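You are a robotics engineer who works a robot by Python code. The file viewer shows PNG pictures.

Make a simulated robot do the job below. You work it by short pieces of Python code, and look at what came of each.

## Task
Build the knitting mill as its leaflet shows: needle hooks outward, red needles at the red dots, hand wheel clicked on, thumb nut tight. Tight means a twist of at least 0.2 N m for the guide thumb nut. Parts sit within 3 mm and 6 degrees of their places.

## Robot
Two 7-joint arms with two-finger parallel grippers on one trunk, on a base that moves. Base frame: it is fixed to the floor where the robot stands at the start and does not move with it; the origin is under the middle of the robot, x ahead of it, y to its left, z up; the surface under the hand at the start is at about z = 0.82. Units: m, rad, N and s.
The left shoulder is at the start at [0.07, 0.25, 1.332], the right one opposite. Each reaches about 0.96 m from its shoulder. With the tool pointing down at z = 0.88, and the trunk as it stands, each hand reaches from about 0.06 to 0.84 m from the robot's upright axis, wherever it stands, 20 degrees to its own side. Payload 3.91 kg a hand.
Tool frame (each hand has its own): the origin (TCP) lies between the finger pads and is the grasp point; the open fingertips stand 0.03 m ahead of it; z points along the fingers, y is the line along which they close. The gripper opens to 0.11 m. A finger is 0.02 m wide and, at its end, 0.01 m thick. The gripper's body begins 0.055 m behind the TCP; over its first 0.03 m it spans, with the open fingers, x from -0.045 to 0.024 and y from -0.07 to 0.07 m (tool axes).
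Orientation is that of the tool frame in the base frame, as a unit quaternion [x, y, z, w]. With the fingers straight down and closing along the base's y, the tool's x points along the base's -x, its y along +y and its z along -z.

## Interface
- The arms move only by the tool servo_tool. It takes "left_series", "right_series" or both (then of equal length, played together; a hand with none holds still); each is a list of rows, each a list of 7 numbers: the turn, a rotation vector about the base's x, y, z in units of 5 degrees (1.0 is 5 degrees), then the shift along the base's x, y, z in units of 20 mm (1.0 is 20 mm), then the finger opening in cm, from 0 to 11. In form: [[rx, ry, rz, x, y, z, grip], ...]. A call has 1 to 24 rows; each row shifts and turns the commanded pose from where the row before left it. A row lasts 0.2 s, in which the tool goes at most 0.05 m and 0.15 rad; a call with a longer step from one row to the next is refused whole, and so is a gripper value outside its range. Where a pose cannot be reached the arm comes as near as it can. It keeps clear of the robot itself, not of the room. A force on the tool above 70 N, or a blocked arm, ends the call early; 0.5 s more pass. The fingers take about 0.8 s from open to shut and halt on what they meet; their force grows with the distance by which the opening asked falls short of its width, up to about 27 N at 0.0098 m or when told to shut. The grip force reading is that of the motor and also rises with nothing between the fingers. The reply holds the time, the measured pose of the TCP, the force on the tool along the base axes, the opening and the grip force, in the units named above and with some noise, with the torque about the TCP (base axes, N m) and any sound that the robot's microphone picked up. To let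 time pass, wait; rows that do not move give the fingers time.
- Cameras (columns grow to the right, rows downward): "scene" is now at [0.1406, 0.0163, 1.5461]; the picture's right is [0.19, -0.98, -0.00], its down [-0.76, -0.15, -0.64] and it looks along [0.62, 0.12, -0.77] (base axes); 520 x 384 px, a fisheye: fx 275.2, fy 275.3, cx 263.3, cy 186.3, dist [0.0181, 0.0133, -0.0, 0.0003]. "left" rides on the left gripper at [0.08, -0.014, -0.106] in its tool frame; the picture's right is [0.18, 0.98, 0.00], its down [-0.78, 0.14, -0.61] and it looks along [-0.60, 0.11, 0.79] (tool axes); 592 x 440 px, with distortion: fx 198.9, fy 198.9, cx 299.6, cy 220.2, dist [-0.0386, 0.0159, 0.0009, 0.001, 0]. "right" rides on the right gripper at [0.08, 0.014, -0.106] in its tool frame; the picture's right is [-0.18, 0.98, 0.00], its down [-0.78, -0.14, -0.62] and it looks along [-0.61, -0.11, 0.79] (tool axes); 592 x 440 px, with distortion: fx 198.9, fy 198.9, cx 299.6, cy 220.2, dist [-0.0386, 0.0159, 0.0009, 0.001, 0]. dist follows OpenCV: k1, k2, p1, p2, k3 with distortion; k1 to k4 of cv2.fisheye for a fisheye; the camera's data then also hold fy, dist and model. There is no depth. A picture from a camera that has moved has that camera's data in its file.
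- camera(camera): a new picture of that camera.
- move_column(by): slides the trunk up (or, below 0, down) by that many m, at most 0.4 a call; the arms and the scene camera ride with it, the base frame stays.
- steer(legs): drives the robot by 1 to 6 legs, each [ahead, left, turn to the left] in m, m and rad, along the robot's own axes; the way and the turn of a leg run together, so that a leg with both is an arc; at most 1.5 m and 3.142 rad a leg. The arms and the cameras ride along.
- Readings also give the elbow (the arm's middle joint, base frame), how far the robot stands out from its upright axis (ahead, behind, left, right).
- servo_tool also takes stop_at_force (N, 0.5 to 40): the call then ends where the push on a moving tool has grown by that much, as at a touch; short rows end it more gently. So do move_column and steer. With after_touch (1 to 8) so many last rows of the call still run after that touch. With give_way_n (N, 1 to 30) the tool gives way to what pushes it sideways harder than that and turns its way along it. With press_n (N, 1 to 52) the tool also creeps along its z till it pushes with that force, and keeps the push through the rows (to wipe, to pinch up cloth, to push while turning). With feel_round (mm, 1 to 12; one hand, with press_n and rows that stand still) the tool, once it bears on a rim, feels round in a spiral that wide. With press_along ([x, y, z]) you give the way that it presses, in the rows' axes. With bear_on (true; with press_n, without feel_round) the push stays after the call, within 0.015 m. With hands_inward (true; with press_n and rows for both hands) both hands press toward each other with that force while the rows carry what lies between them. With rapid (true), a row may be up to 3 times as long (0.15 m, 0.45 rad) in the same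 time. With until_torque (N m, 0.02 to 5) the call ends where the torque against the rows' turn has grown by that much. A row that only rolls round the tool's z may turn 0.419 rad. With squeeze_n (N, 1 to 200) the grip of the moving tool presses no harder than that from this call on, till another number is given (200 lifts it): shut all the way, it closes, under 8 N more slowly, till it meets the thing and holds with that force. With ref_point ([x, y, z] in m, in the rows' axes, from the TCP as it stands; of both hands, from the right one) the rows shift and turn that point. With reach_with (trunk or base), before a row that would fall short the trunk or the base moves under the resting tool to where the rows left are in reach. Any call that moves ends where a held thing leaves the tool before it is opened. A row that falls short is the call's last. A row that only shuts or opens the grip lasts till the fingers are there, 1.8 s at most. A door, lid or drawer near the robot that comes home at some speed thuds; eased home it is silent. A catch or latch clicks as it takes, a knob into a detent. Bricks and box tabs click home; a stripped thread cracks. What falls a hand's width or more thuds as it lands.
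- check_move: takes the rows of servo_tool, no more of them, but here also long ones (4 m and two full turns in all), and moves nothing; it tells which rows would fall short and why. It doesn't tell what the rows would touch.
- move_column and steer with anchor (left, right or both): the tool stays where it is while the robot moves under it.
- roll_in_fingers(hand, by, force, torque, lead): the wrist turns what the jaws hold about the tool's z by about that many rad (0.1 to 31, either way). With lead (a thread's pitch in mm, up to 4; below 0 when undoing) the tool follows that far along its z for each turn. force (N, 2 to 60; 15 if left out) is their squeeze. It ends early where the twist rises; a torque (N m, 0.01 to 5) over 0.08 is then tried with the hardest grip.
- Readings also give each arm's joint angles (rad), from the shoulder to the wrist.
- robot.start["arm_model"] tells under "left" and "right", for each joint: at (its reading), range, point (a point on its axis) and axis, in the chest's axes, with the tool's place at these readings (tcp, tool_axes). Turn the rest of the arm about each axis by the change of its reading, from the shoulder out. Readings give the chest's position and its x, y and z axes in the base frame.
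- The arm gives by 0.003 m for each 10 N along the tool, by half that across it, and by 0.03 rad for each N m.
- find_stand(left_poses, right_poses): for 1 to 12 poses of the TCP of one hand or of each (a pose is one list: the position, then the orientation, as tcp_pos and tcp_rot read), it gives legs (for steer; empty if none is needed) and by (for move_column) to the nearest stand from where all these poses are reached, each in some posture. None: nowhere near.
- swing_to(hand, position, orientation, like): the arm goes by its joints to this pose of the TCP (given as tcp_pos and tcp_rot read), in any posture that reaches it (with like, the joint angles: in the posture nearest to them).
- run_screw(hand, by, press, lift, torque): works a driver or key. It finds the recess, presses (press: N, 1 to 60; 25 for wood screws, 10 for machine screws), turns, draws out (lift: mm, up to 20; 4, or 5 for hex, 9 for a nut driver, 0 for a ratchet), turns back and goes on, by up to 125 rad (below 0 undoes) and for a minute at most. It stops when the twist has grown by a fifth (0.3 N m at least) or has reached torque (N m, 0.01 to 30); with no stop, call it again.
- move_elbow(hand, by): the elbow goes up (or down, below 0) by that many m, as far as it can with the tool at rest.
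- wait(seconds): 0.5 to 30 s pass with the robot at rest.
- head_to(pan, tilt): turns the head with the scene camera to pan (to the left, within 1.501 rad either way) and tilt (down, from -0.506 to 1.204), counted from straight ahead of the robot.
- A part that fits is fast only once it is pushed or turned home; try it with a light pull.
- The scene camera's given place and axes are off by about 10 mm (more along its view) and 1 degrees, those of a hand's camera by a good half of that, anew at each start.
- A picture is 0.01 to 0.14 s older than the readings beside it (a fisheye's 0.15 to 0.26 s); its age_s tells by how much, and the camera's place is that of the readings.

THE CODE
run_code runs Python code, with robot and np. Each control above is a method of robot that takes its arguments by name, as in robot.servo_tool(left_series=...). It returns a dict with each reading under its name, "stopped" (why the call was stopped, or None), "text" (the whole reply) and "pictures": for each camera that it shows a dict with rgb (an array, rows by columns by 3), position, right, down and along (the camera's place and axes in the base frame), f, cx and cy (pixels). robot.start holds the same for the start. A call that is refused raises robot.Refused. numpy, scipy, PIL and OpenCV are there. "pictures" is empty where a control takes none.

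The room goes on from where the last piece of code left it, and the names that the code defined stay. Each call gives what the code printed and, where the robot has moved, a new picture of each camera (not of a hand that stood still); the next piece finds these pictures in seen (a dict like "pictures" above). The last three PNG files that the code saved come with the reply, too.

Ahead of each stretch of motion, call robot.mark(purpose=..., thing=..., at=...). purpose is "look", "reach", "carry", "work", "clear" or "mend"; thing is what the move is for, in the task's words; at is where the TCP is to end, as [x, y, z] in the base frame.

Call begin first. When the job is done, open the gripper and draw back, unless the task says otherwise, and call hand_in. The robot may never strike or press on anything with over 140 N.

Request:
begin()

```text
The code runs in /workdir/runs/start0.
clock: 0.0
left_tcp_pos: [0.59, 0.1642, 1.1504]
left_tcp_rot: [0.0, 1.0, 0.0, 0.001]
left_wrist_force: [0.1, -0.6, 0.2]
left_moment: [-0.01, 0.0, 0.02]
left_opening: 0.1097
left_gripper_force: 0.1
left_joint angles: [1.37, 0.644, -1.271, 1.761, -1.702, 1.773, -2.061]
left_elbow: [0.3944, 0.4761, 1.2719]
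right_tcp_pos: [0.443, -0.2339, 1.1229]
right_tcp_rot: [0.0, 1.0, 0.0, -0.002]
right_wrist_force: [-0.3, -0.5, 0.7]
right_moment: [0.02, -0.02, 0.0]
right_opening: 0.1099
right_gripper_force: 0.0
right_joint angles: [0.901, 0.857, -0.829, 2.251, -1.794, 1.979, -1.957]
right_elbow: [0.2931, -0.5454, 1.1758]
trunk travel left (down, up): [-0.767, 0.173]
robot x, y, heading: [0.0, 0.001, 0.0]
stands out: [0.642, 0.29, 0.554, 0.626]
chest position: [0.0044, 0.0003, 1.3312]
chest axes: [[1.0, 0.0, -0.0038], [0.0, 1.0, 0.0003], [0.0038, -0.0003, 1.0]]
head pan, tilt: [0.195, 0.878]
at 0 s; pictures: scene, right, left
```

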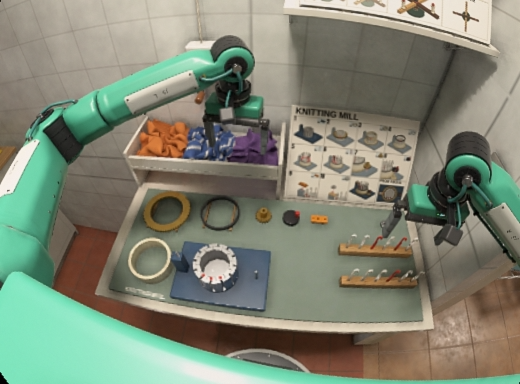

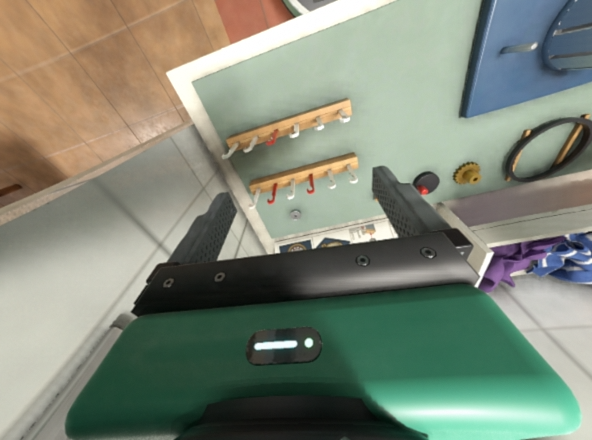

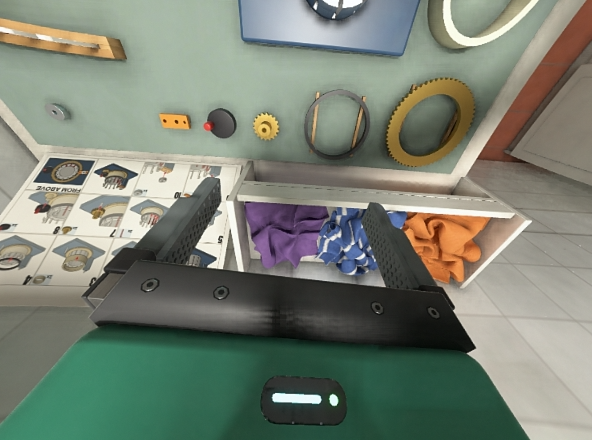

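```python
import cv2, os
from PIL import Image
print(robot.start.keys())
for k,v in robot.start['pictures'].items():
    print(k,{a:b for a,b in v.items() if a!='rgb'})
print(robot.start['arm_model'])
def save(img,name,box=None,s=3):
    if box is not None:
        x0,y0,x1,y1=box; img=img[y0:y1,x0:x1]
    im=cv2.resize(img,None,fx=s,fy=s,interpolation=cv2.INTER_CUBIC)
    Image.fromarray(im).save(name)
P=robot.start['pictures']
save(P['scene']['rgb'],'a.png',(275,95,430,215),7)
save(P['scene']['rgb'],'b.png',(100,180,440,335),4)
print(os.getcwd(), os.listdir('.'))
```

```text
dict_keys(['stopped', 'text', 'clock', 'left_tcp_pos', 'left_tcp_rot', 'left_wrist_force', 'left_moment', 'left_opening', 'left_gripper_force', 'left_joint angles', 'left_elbow', 'right_tcp_pos', 'right_tcp_rot', 'right_wrist_force', 'right_moment', 'right_opening', 'right_gripper_force', 'right_joint angles', 'right_elbow', 'trunk travel left (down, up)', 'robot x, y, heading', 'stands out', 'chest position', 'chest axes', 'head pan, tilt', 'pictures', 'arm_model'])
scene {'position': array([0.1406, 0.0163, 1.5461]), 'right': array([ 0.1945, -0.9809, -0.001 ]), 'down': array([-0.7571, -0.1495, -0.636 ]), 'along': array([ 0.6237,  0.1245, -0.7717]), 'f': 275.2, 'cx': 263.3, 'cy': 186.3, 'fy': 275.3, 'dist': array([ 0.0181,  0.0133, -0.    ,  0.0003]), 'model': 'fisheye', 'age_s': 0.2}
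right {'position': array([ 0.3614, -0.2195,  1.2299]), 'right': array([ 1.782e-01,  9.840e-01, -1.000e-04]), 'down': array([ 0.7764, -0.1405,  0.6143]), 'along': array([ 0.6045, -0.1095, -0.789 ]), 'f': 198.9, 'cx': 299.6, 'cy': 220.2, 'fy': 198.9, 'dist': array([-0.0386,  0.0159,  0.0009,  0.001 ,  0.    ]), 'model': 'radial', 'age_s': 0.051}
left {'position': array([0.509 , 0.1487, 1.2567]), 'right': array([-1.785e-01,  9.839e-01,  2.000e-04]), 'down': array([0.7764, 0.1408, 0.6142]), 'along': array([ 0.6044,  0.1098, -0.789 ]), 'f': 198.9, 'cx': 299.6, 'cy': 220.2, 'fy': 198.9, 'dist': array([-0.0386,  0.0159,  0.0009,  0.001 ,  0.    ]), 'model': 'radial', 'age_s': 0.053}
{'left': {'at': [1.36939, 0.64315, -1.27147, 1.76069, -1.70082, 1.77238, -2.06176], 'range': [[-1.15192, 2.96706], [-0.40143, 2.56563], [-2.56563, 2.56563], [0.03491, 2.51327], [-2.86234, 2.86234], [-2.00713, 2.00713], [-3.00197, 3.00197]], 'point': [[0.0649, 0.1748, 0.0005], [0.0649, 0.2504, 0.0005], [0.1591, 0.3224, -0.0184], [0.3912, 0.475, -0.0589], [0.4635, 0.3816, -0.0372], [0.5794, 0.1642, 0.014], [0.5797, 0.1642, -0.041]], 'axis': [[0.0, -1.0, 0.0003], [0.1963, 0.0003, 0.9805], [-0.7846, -0.5997, 0.1573], [-0.0141, -0.2363, -0.9716], [-0.4606, 0.864, -0.2034], [0.8818, 0.4715, 0.006], [-0.0068, 0.0001, 1.0]], 'slides': [False, False, False, False, False, False, False], 'tcp': [0.5807, 0.1642, -0.176], 'tool_axes': [[-1.0, 0.0, -0.0068], [0.0, 1.0, -0.0001], [0.0068, -0.0001, -1.0]]}, 'right': {'at': [0.90076, 0.85748, -0.82886, 2.25113, -1.79402, 1.97955, -1.95564], 'range': [[-1.15192, 2.96706], [-0.40143, 2.56563], [-2.56563, 2.56563], [0.03491, 2.51327], [-2.86234, 2.86234], [-2.00713, 2.00713], [-3.00197, 3.00197]], 'point': [[0.0649, -0.174, 0.0006], [0.0649, -0.2496, 0.0007], [0.1267,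 -0.3404, -0.0478], [0.2878, -0.5425, -0.1573], [0.3471, -0.4474, -0.1139], [0.433, -0.2334, -0.0135], [0.4334, -0.2334, -0.0685]], 'axis': [[0.0, -1.0, 0.0003], [-0.618, -0.0002, -0.7862], [0.5145, -0.7563, -0.4042], [0.0538, -0.442, 0.8954], [0.3417, 0.8507, 0.3994], [-0.9269, 0.3753, -0.0063], [0.0067, -0.0004, -1.0]], 'slides': [False, False, False, False, False, False, False], 'tcp': [0.4343, -0.2335, -0.2035], 'tool_axes': [[-1.0, -0.0002, -0.0067], [-0.0002, 1.0, -0.0004], [0.0067, -0.0004, -1.0]]}}
/workdir/runs/start0 ['now.json', '.link', '.new', 'a.png', '.mark', '.shown', 'printed.txt', 'pics', 'b.png']
at 0 s; pictures: a.png, b.png
```

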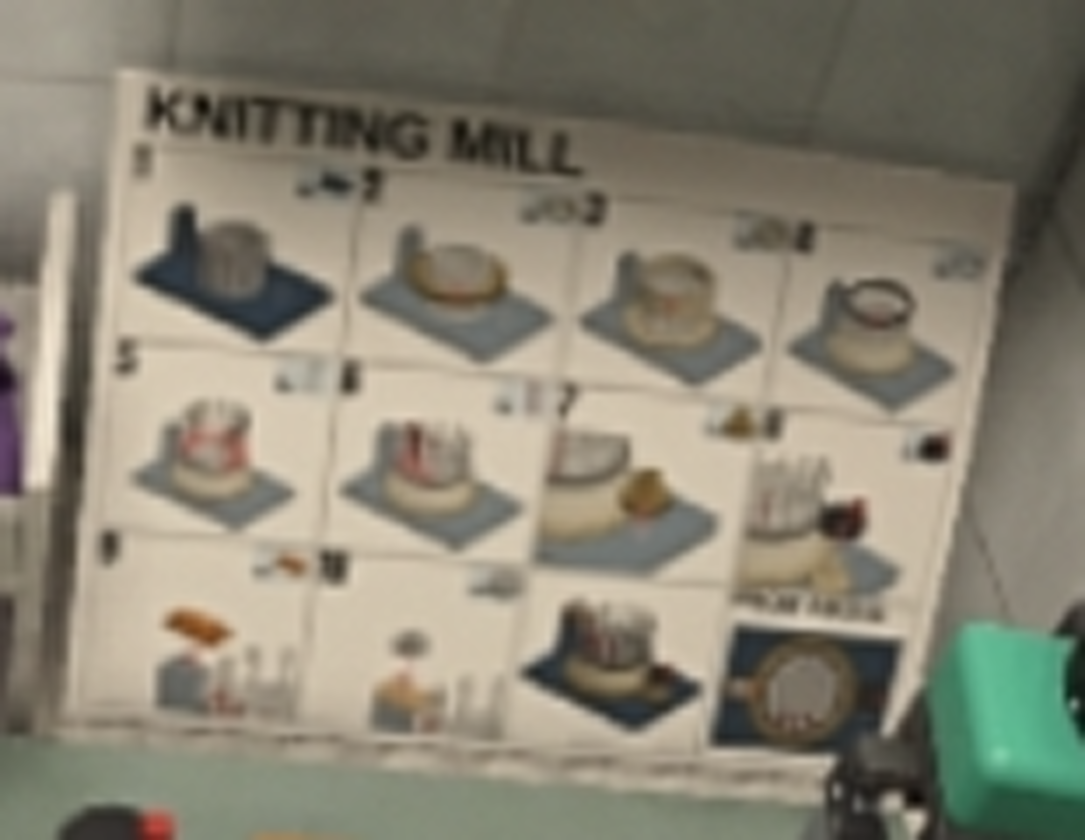

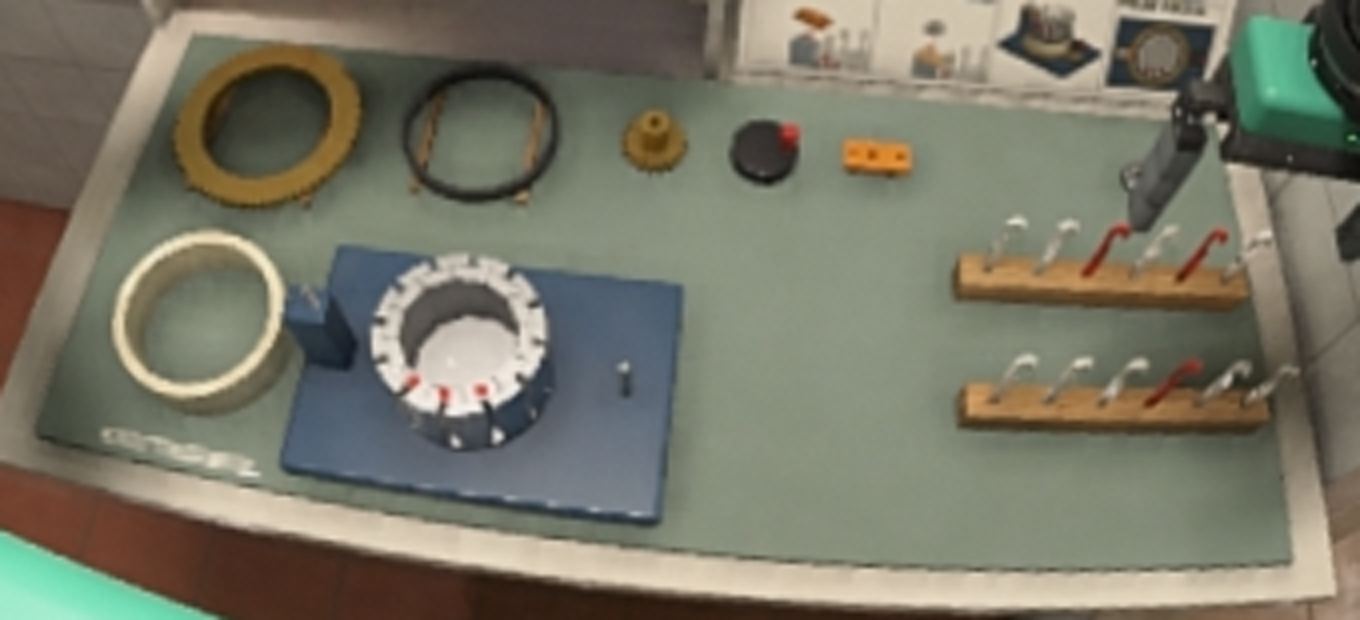

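```python
def cam(c):
    r=robot.camera(camera=c)
    return r['pictures'][c]
def avg(c,n=6):
    ps=[cam(c) for i in range(n)]
    p=dict(ps[-1]); p['rgb']=np.clip(np.mean([q['rgb'].astype(np.float32) for q in ps],0)+.5,0,255).astype(np.uint8)
    return p
S0=avg('scene',8);L0=avg('left',8);R0=avg('right',8)
save(S0['rgb'],'a.png',(275,95,430,215),8)
save(L0['rgb'][::-1,::-1].copy(),'b.png',(352,120,592,300),6)
save(L0['rgb'][::-1,::-1].copy(),'c.png',(80,250,592,440),3)
r=robot.camera(camera='left'); print(r['text'])
```

```text
taken
at 0 s; pictures: a.png, b.png, c.png
```

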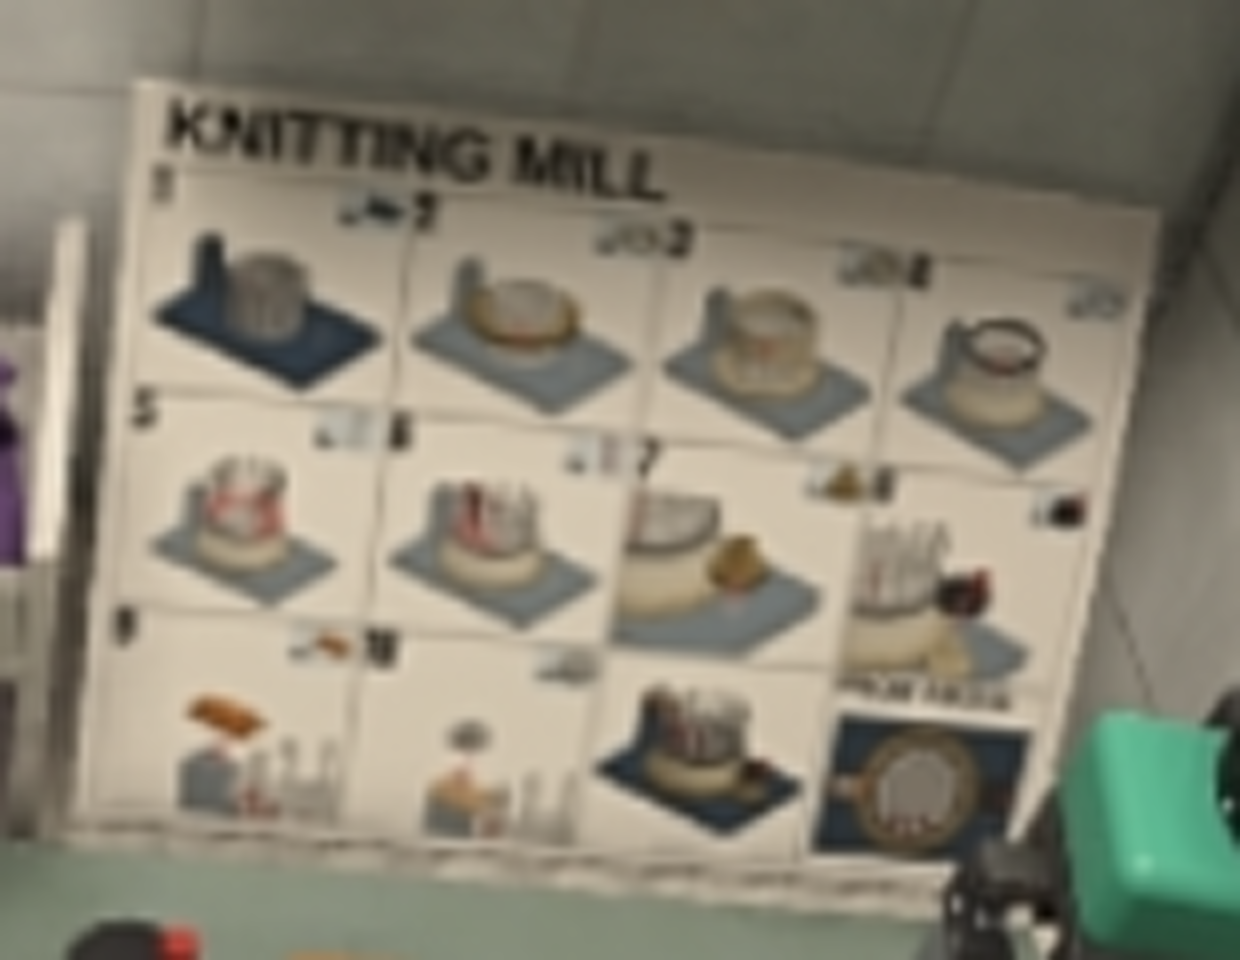

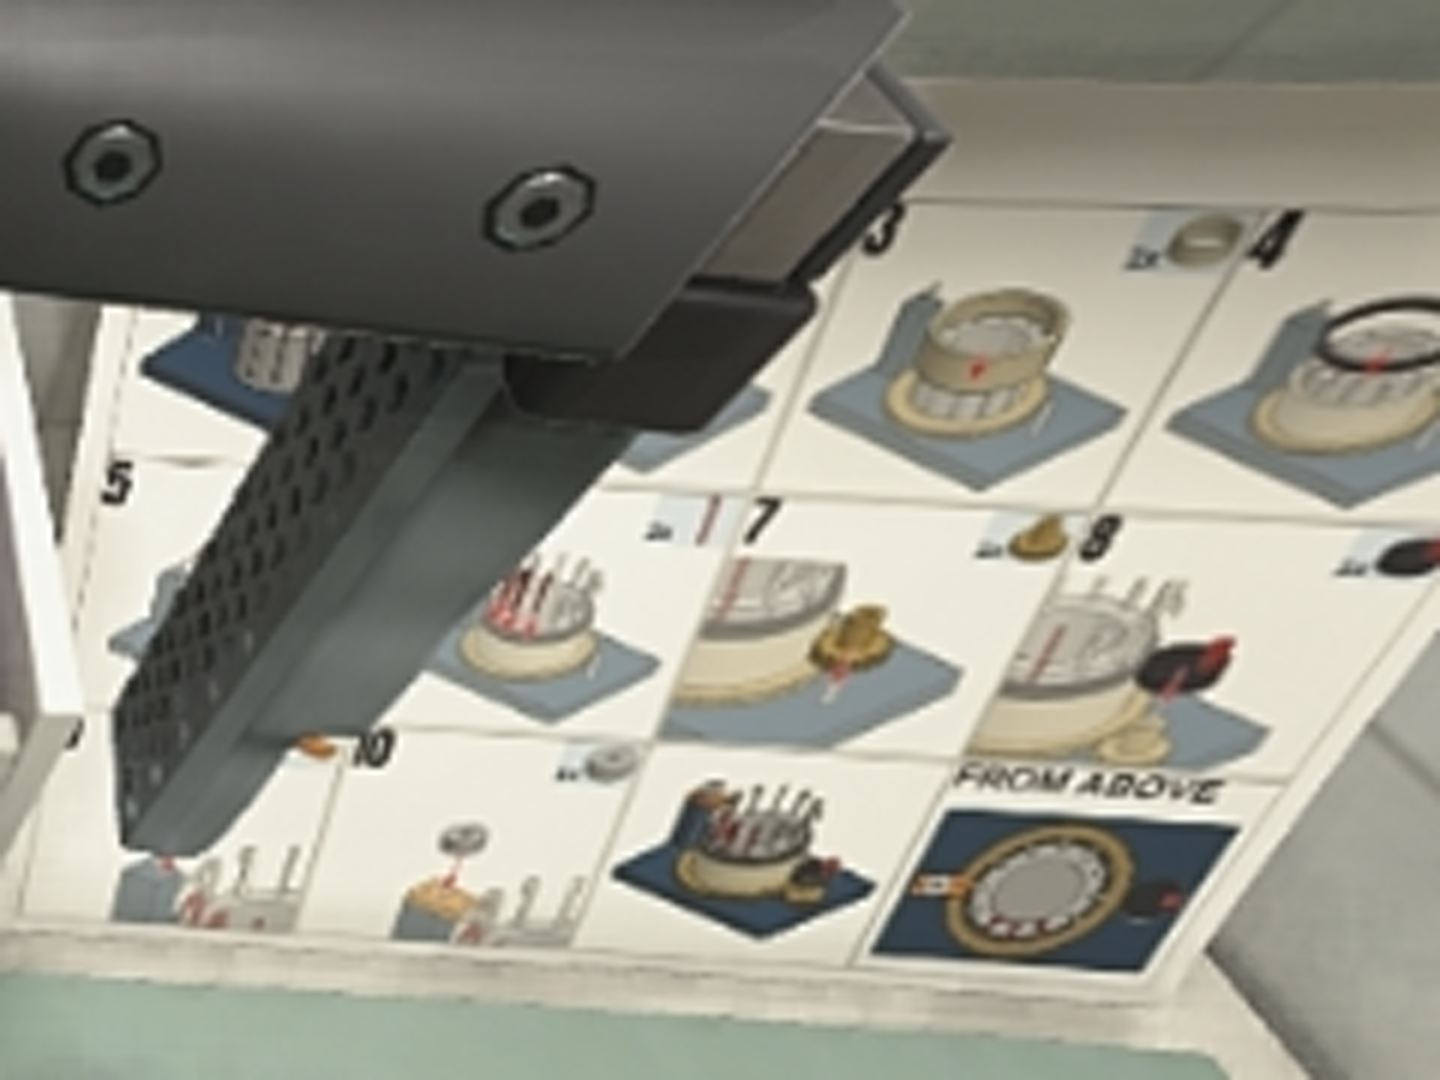

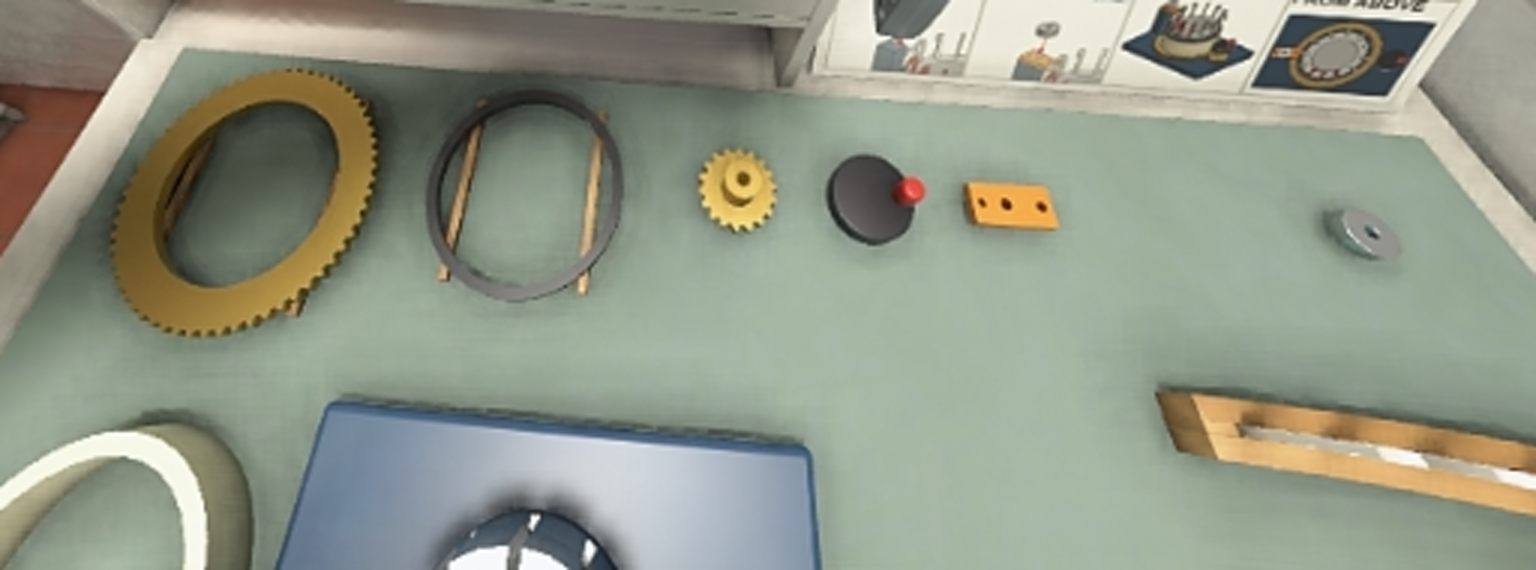

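```python
from scipy.spatial.transform import Rotation as Rot
def camR(p):
    R=np.array([p['right'],p['down'],p['along']],float)
    u,s,vt=np.linalg.svd(R); return u@vt
def proj(p,X):
    X=np.asarray(X,float); sh=X.shape[:-1]; X=X.reshape(-1,3)
    c=(X-p['position'])@camR(p).T
    d=p['dist']
    if p['model']=='fisheye':
        r=np.hypot(c[:,0],c[:,1]); th=np.arctan2(r,c[:,2])
        td=th*(1+d[0]*th**2+d[1]*th**4+d[2]*th**6+d[3]*th**8)
        s=td/np.maximum(r,1e-12); x=c[:,0]*s; y=c[:,1]*s
    else:
        z=np.maximum(c[:,2],1e-4)
        a=c[:,0]/z; b=c[:,1]/z; r2=a*a+b*b
        k=1+d[0]*r2+d[1]*r2**2+d[4]*r2**3
        x=a*k+2*d[2]*a*b+d[3]*(r2+2*a*a); y=b*k+d[2]*(r2+2*b*b)+2*d[3]*a*b
    return np.stack([p['f']*x+p['cx'],p['fy']*y+p['cy']],-1).reshape(sh+(2,))
def ray(p,uv):
    uv=np.asarray(uv,float).reshape(-1,2)
    x=(uv[:,0]-p['cx'])/p['f']; y=(uv[:,1]-p['cy'])/p['fy']; d=p['dist']
    if p['model']=='fisheye':
        td=np.hypot(x,y); th=td.copy()
        for i in range(20): th=td/(1+d[0]*th**2+d[1]*th**4+d[2]*th**6+d[3]*th**8)
        s=np.sin(th)/np.maximum(td,1e-12); c=np.stack([x*s,y*s,np.cos(th)],-1)
    else:
        a=x.copy(); b=y.copy()
        for i in range(40):
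            r2=a*a+b*b; k=1+d[0]*r2+d[1]*r2**2+d[4]*r2**3
            a,b=(x-2*d[2]*a*b-d[3]*(r2+2*a*a))/k,(y-d[2]*(r2+2*b*b)-2*d[3]*a*b)/k
        c=np.stack([a,b,np.ones_like(a)],-1); c/=np.linalg.norm(c,axis=1)[:,None]
    return c@camR(p)
def onz(p,uv,z):
    d=ray(p,uv); t=(z-p['position'][2])/d[:,2]
    o=p['position']+d*t[:,None]
    return o[0] if len(o)==1 else o
def tri(obs):
    A=np.zeros((3,3)); b=np.zeros(3)
    for p,uv in obs:
        d=ray(p,uv)[0]; M=np.eye(3)-np.outer(d,d); A+=M; b+=M@p['position']
    X=np.linalg.solve(A,b)
    return X,[np.round(proj(p,X)-np.array(uv),1) for p,uv in obs]
def ortho(p,z,xr,yr,res=0.0005,grid=0.02,name=None,marks=()):
    xs=np.arange(xr[1],xr[0],-res); ys=np.arange(yr[1],yr[0],-res)
    Y,X=np.meshgrid(ys,xs)
    uv=proj(p,np.stack([X,Y,np.full_like(X,z)],-1)).astype(np.float32)
    im=cv2.remap(p['rgb'],uv[...,0],uv[...,1],cv2.INTER_CUBIC)
    if grid:
        ov=im.copy()
        for x in np.arange(np.ceil(xr[0]/grid)*grid,xr[1],grid):
            r=int(round((xr[1]-x)/res)); cv2.line(ov,(0,r),(im.shape[1],r),(0,255,255),1); cv2.putText(im,'%.3f'%x,(2,r-2),0,0.4,(255,0,255),1);cv2.putText(ov,'%.3f'%x,(2,r-2),0,0.4,(255,0,255),1)
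        for y in np.arange(np.ceil(yr[0]/grid)*grid,yr[1],grid):
            c=int(round((yr[1]-y)/res)); cv2.line(ov,(c,0),(c,im.shape[0]),(0,255,255),1); cv2.putText(im,'%.3f'%y,(c+2,12),0,0.4,(255,0,255),1);cv2.putText(ov,'%.3f'%y,(c+2,12),0,0.4,(255,0,255),1)
        im=cv2.addWeighted(im,0.75,ov,0.25,0)
    for m in marks:
        cv2.circle(im,(int(round((yr[1]-m[1])/res*16)),int(round((xr[1]-m[0])/res*16))),int(round(m[2]/res*16)),(255,0,0),1,cv2.LINE_AA,4)
    if name: Image.fromarray(im).save(name)
    return im
ortho(S0,0.82,(0.25,0.75),(-0.42,0.48),0.0006,0.05,'a.png')
ortho(L0,0.82,(0.25,0.75),(-0.42,0.48),0.0006,0.05,'b.png')
ortho(R0,0.82,(0.25,0.75),(-0.42,0.48),0.0006,0.05,'c.png');
```

```text
at 0 s; pictures: a.png, b.png, c.png
```

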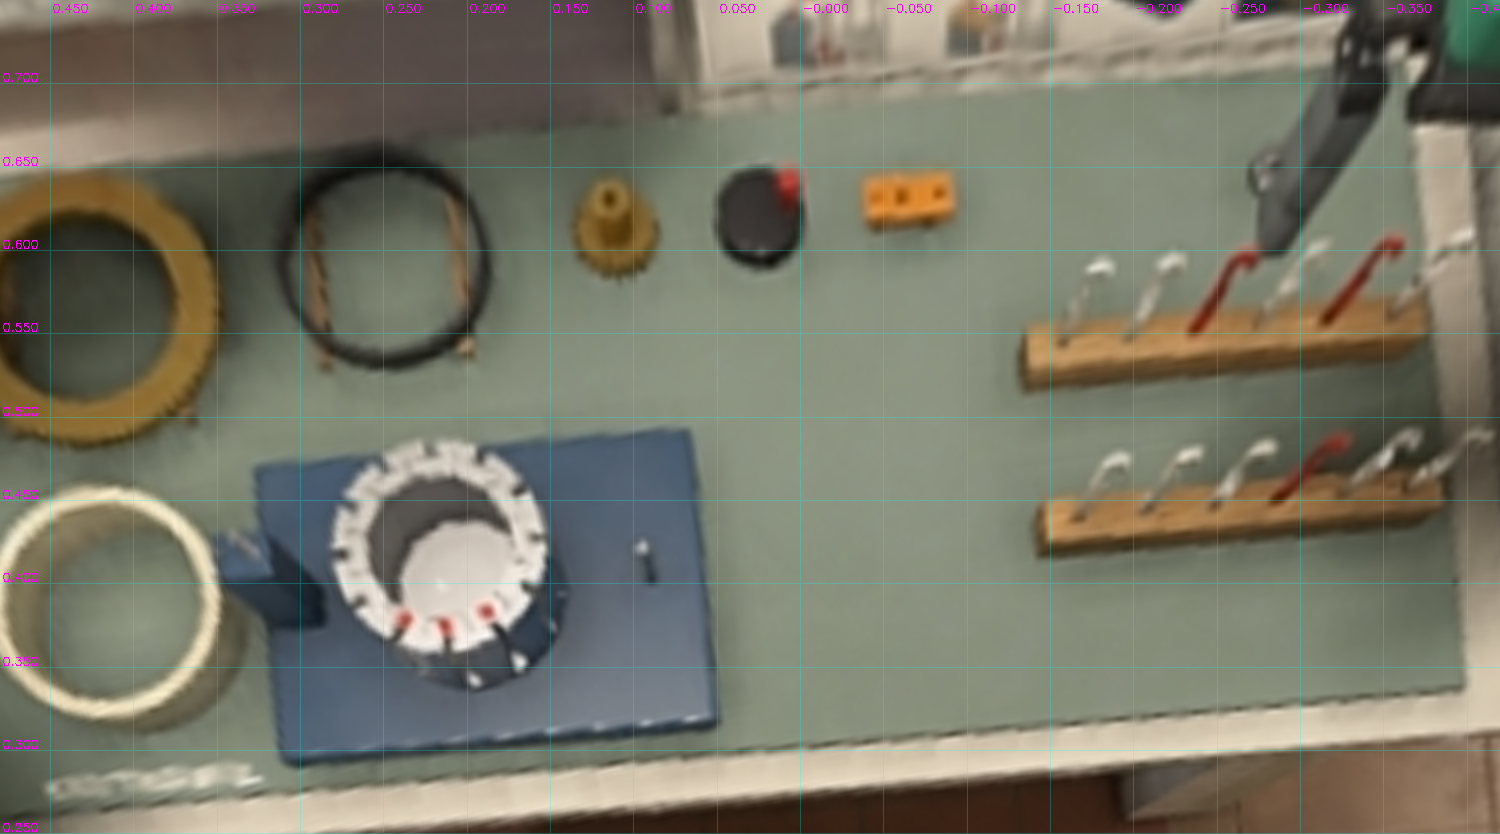

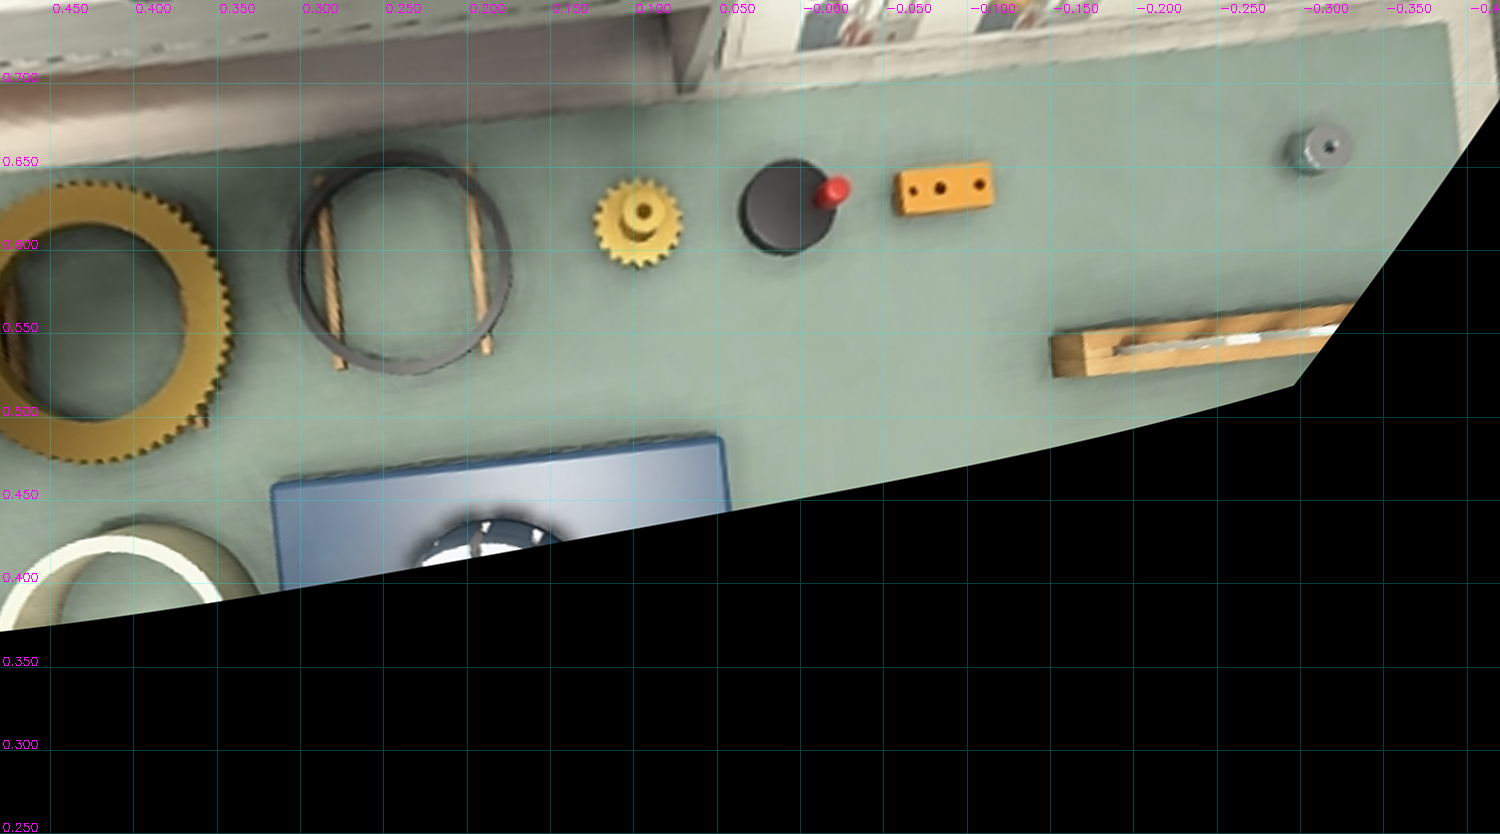

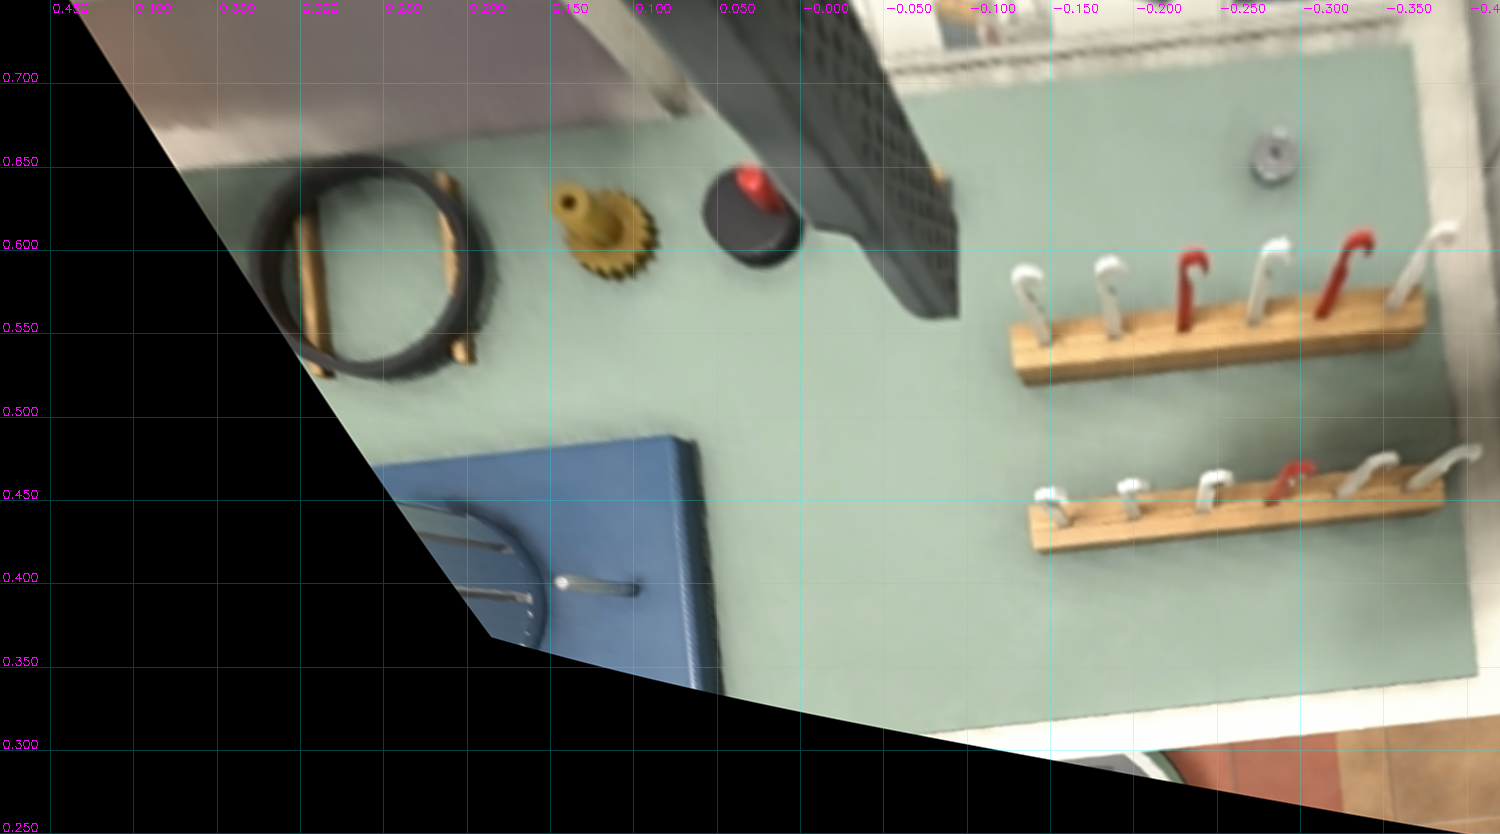

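```python
def zoom(p,box,s,name=None,pts=None,lines=None,tick=10,gamma=1.0):
    x0,y0,x1,y1=box
    W=int((x1-x0)*s);H=int((y1-y0)*s)
    M=np.array([[1/s,0,x0],[0,1/s,y0]],np.float64)
    im=cv2.warpAffine(p['rgb'],M,(W,H),flags=cv2.INTER_CUBIC|cv2.WARP_INVERSE_MAP)
    if gamma!=1: im=(255*(im/255.)**gamma).astype(np.uint8)
    if tick:
        for x in range(int(np.ceil(x0/tick)*tick),int(x1),tick):
            c=int((x-x0)*s); cv2.line(im,(c,0),(c,8),(255,255,0),1); cv2.putText(im,str(x),(c+2,18),0,0.38,(255,0,255),1)
        for y in range(int(np.ceil(y0/tick)*tick),int(y1),tick):
            r=int((y-y0)*s); cv2.line(im,(0,r),(8,r),(255,255,0),1); cv2.putText(im,str(y),(10,r+4),0,0.38,(255,0,255),1)
    if lines is not None:
        for L in lines:
            q=((proj(p,L)-[x0,y0])*s*16)
            q=np.clip(q,-1e6,1e6).astype(np.int32)
            cv2.polylines(im,[q],False,(0,255,255),1,cv2.LINE_AA,4)
    if pts is not None:
        for X in pts:
            q=(proj(p,X)-[x0,y0])*s if len(X)==3 else (np.array(X)-[x0,y0])*s
            cv2.drawMarker(im,(int(round(q[0])),int(round(q[1]))),(255,0,255),cv2.MARKER_CROSS,9,1)
    if name: Image.fromarray(im).save(name)
    return im
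zoom(S0,(120,180,280,320),8,'a.png')
zoom(R0,(210,85,380,230),8,'b.png')
zoom(R0,(400,0,592,210),6,'c.png');
```

```text
at 0 s; pictures: a.png, b.png, c.png
```

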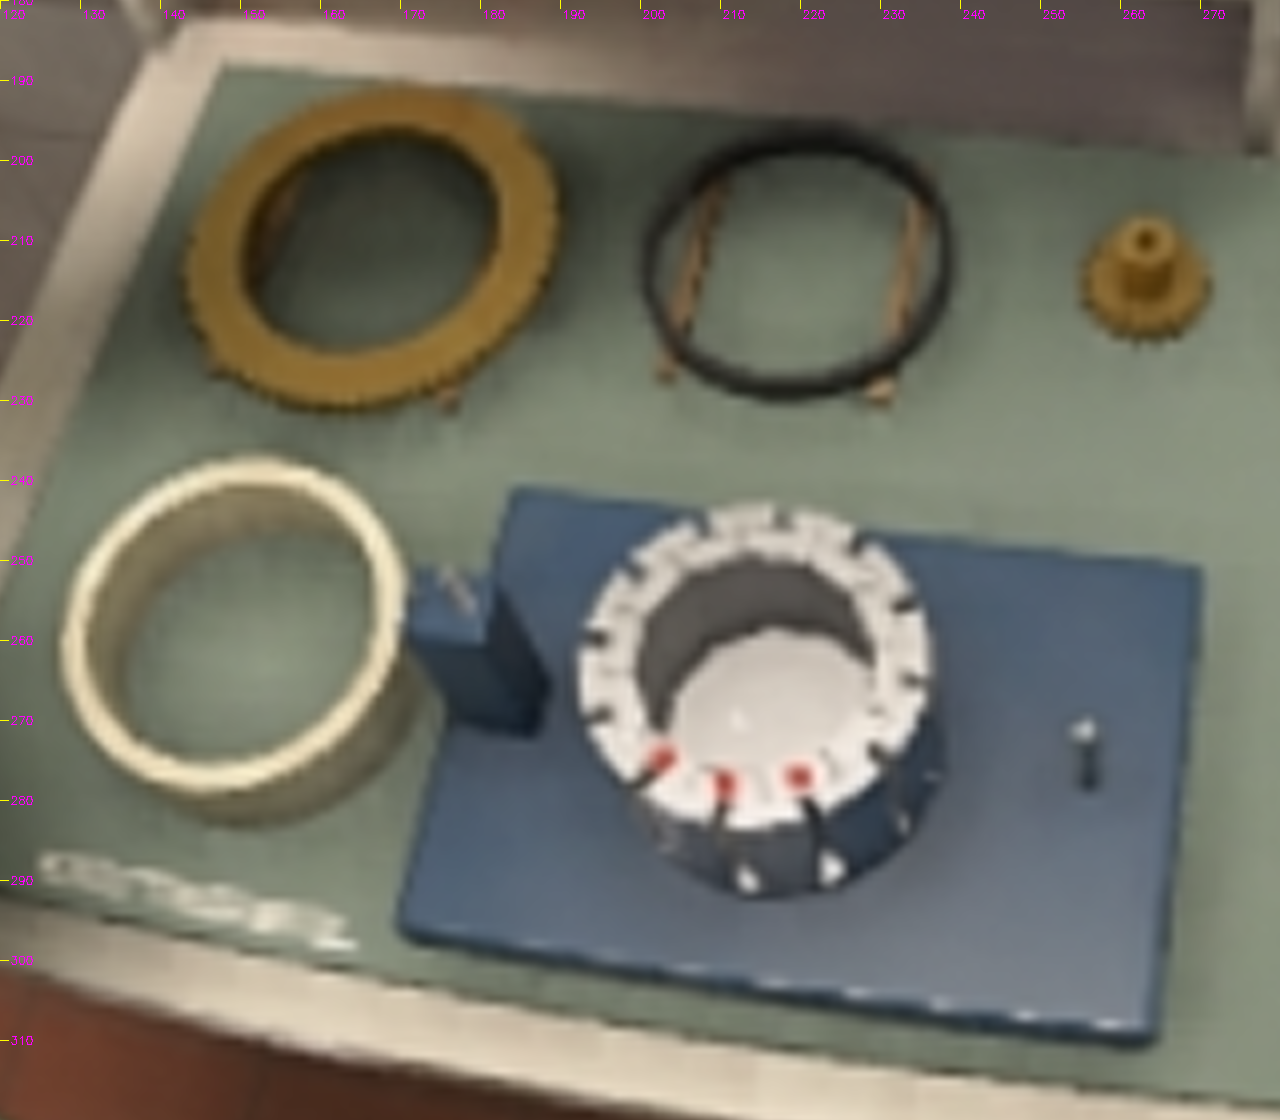

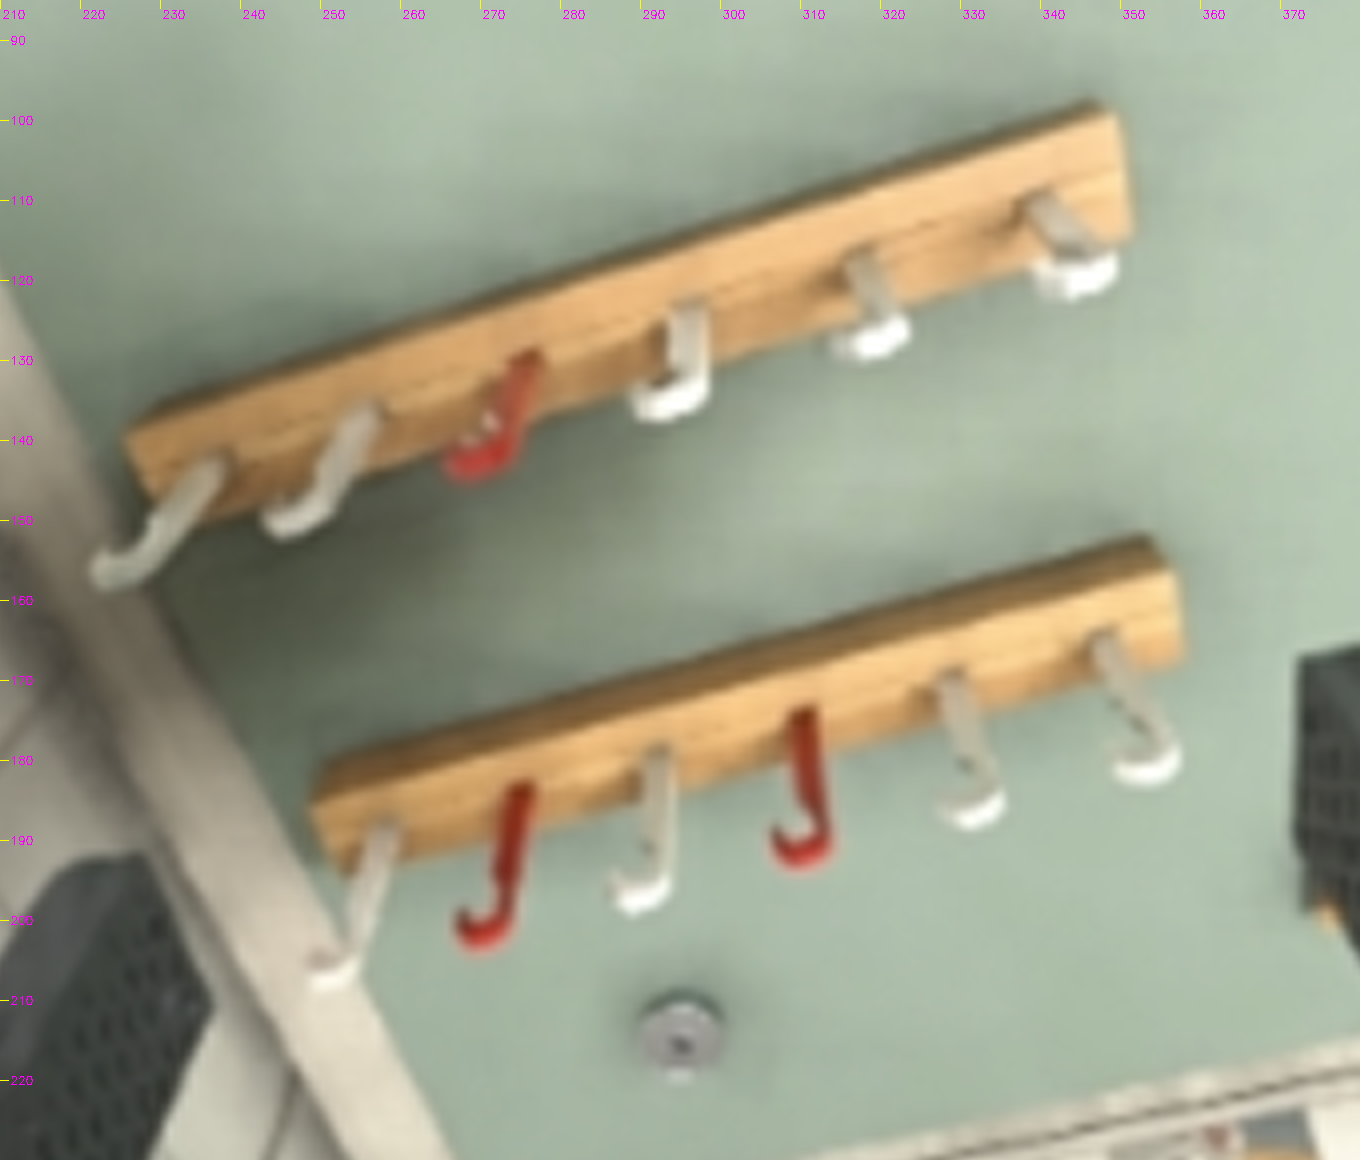

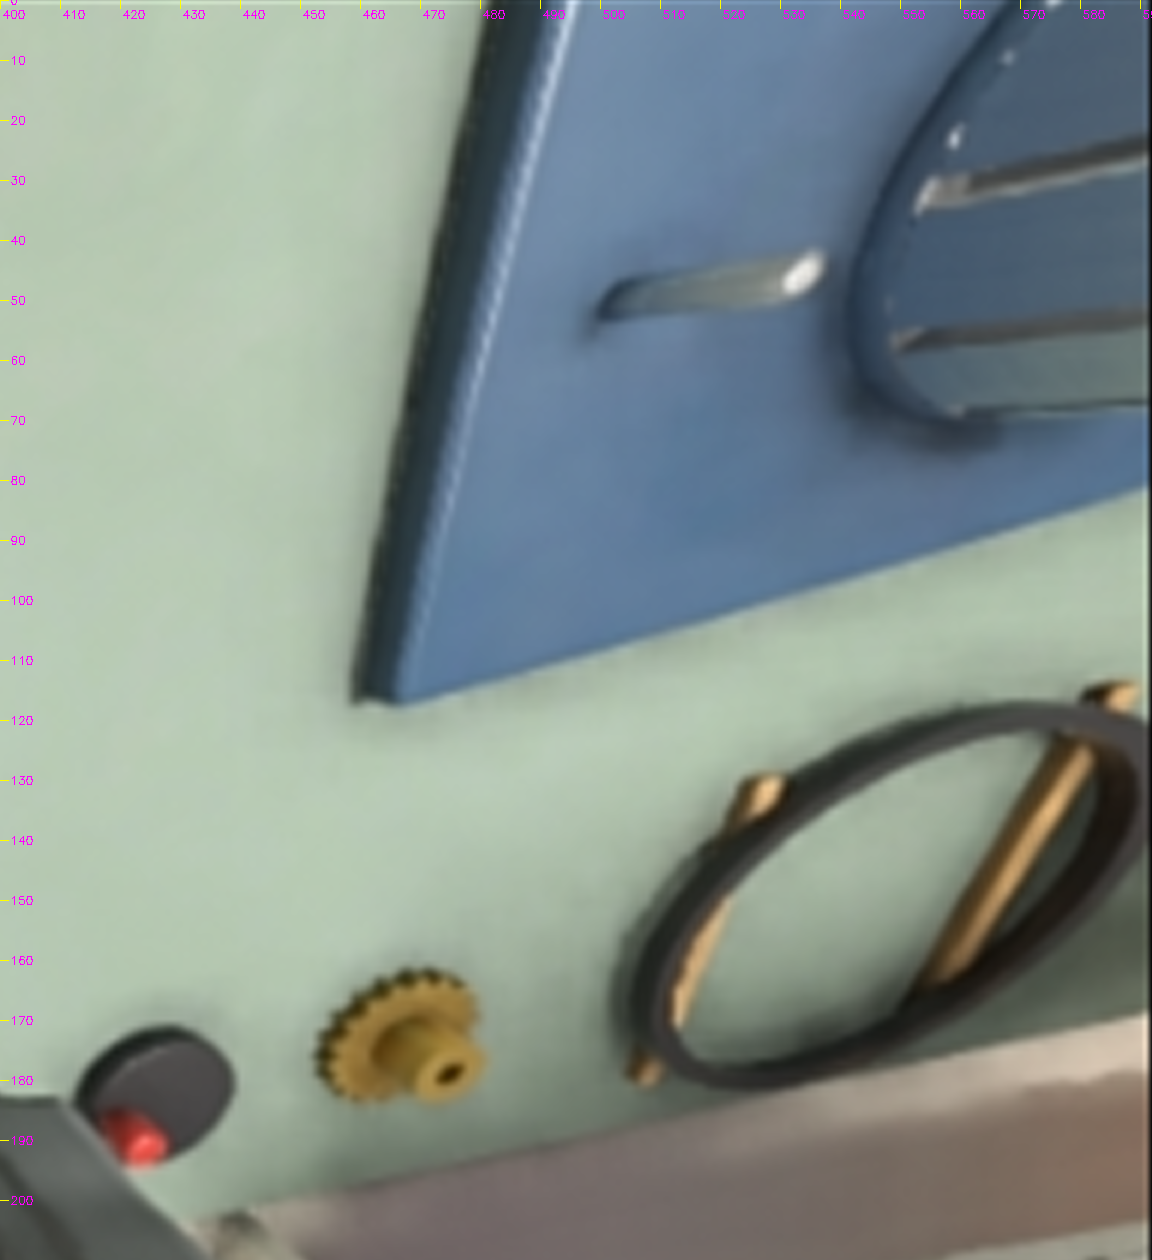

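```python
zoom(L0,(370,0,545,185),7,'a.png')
zoom(L0,(150,0,380,175),6,'b.png')
zoom(S0,(250,190,430,325),8,'c.png');
```

```text
at 0 s; pictures: a.png, b.png, c.png
```

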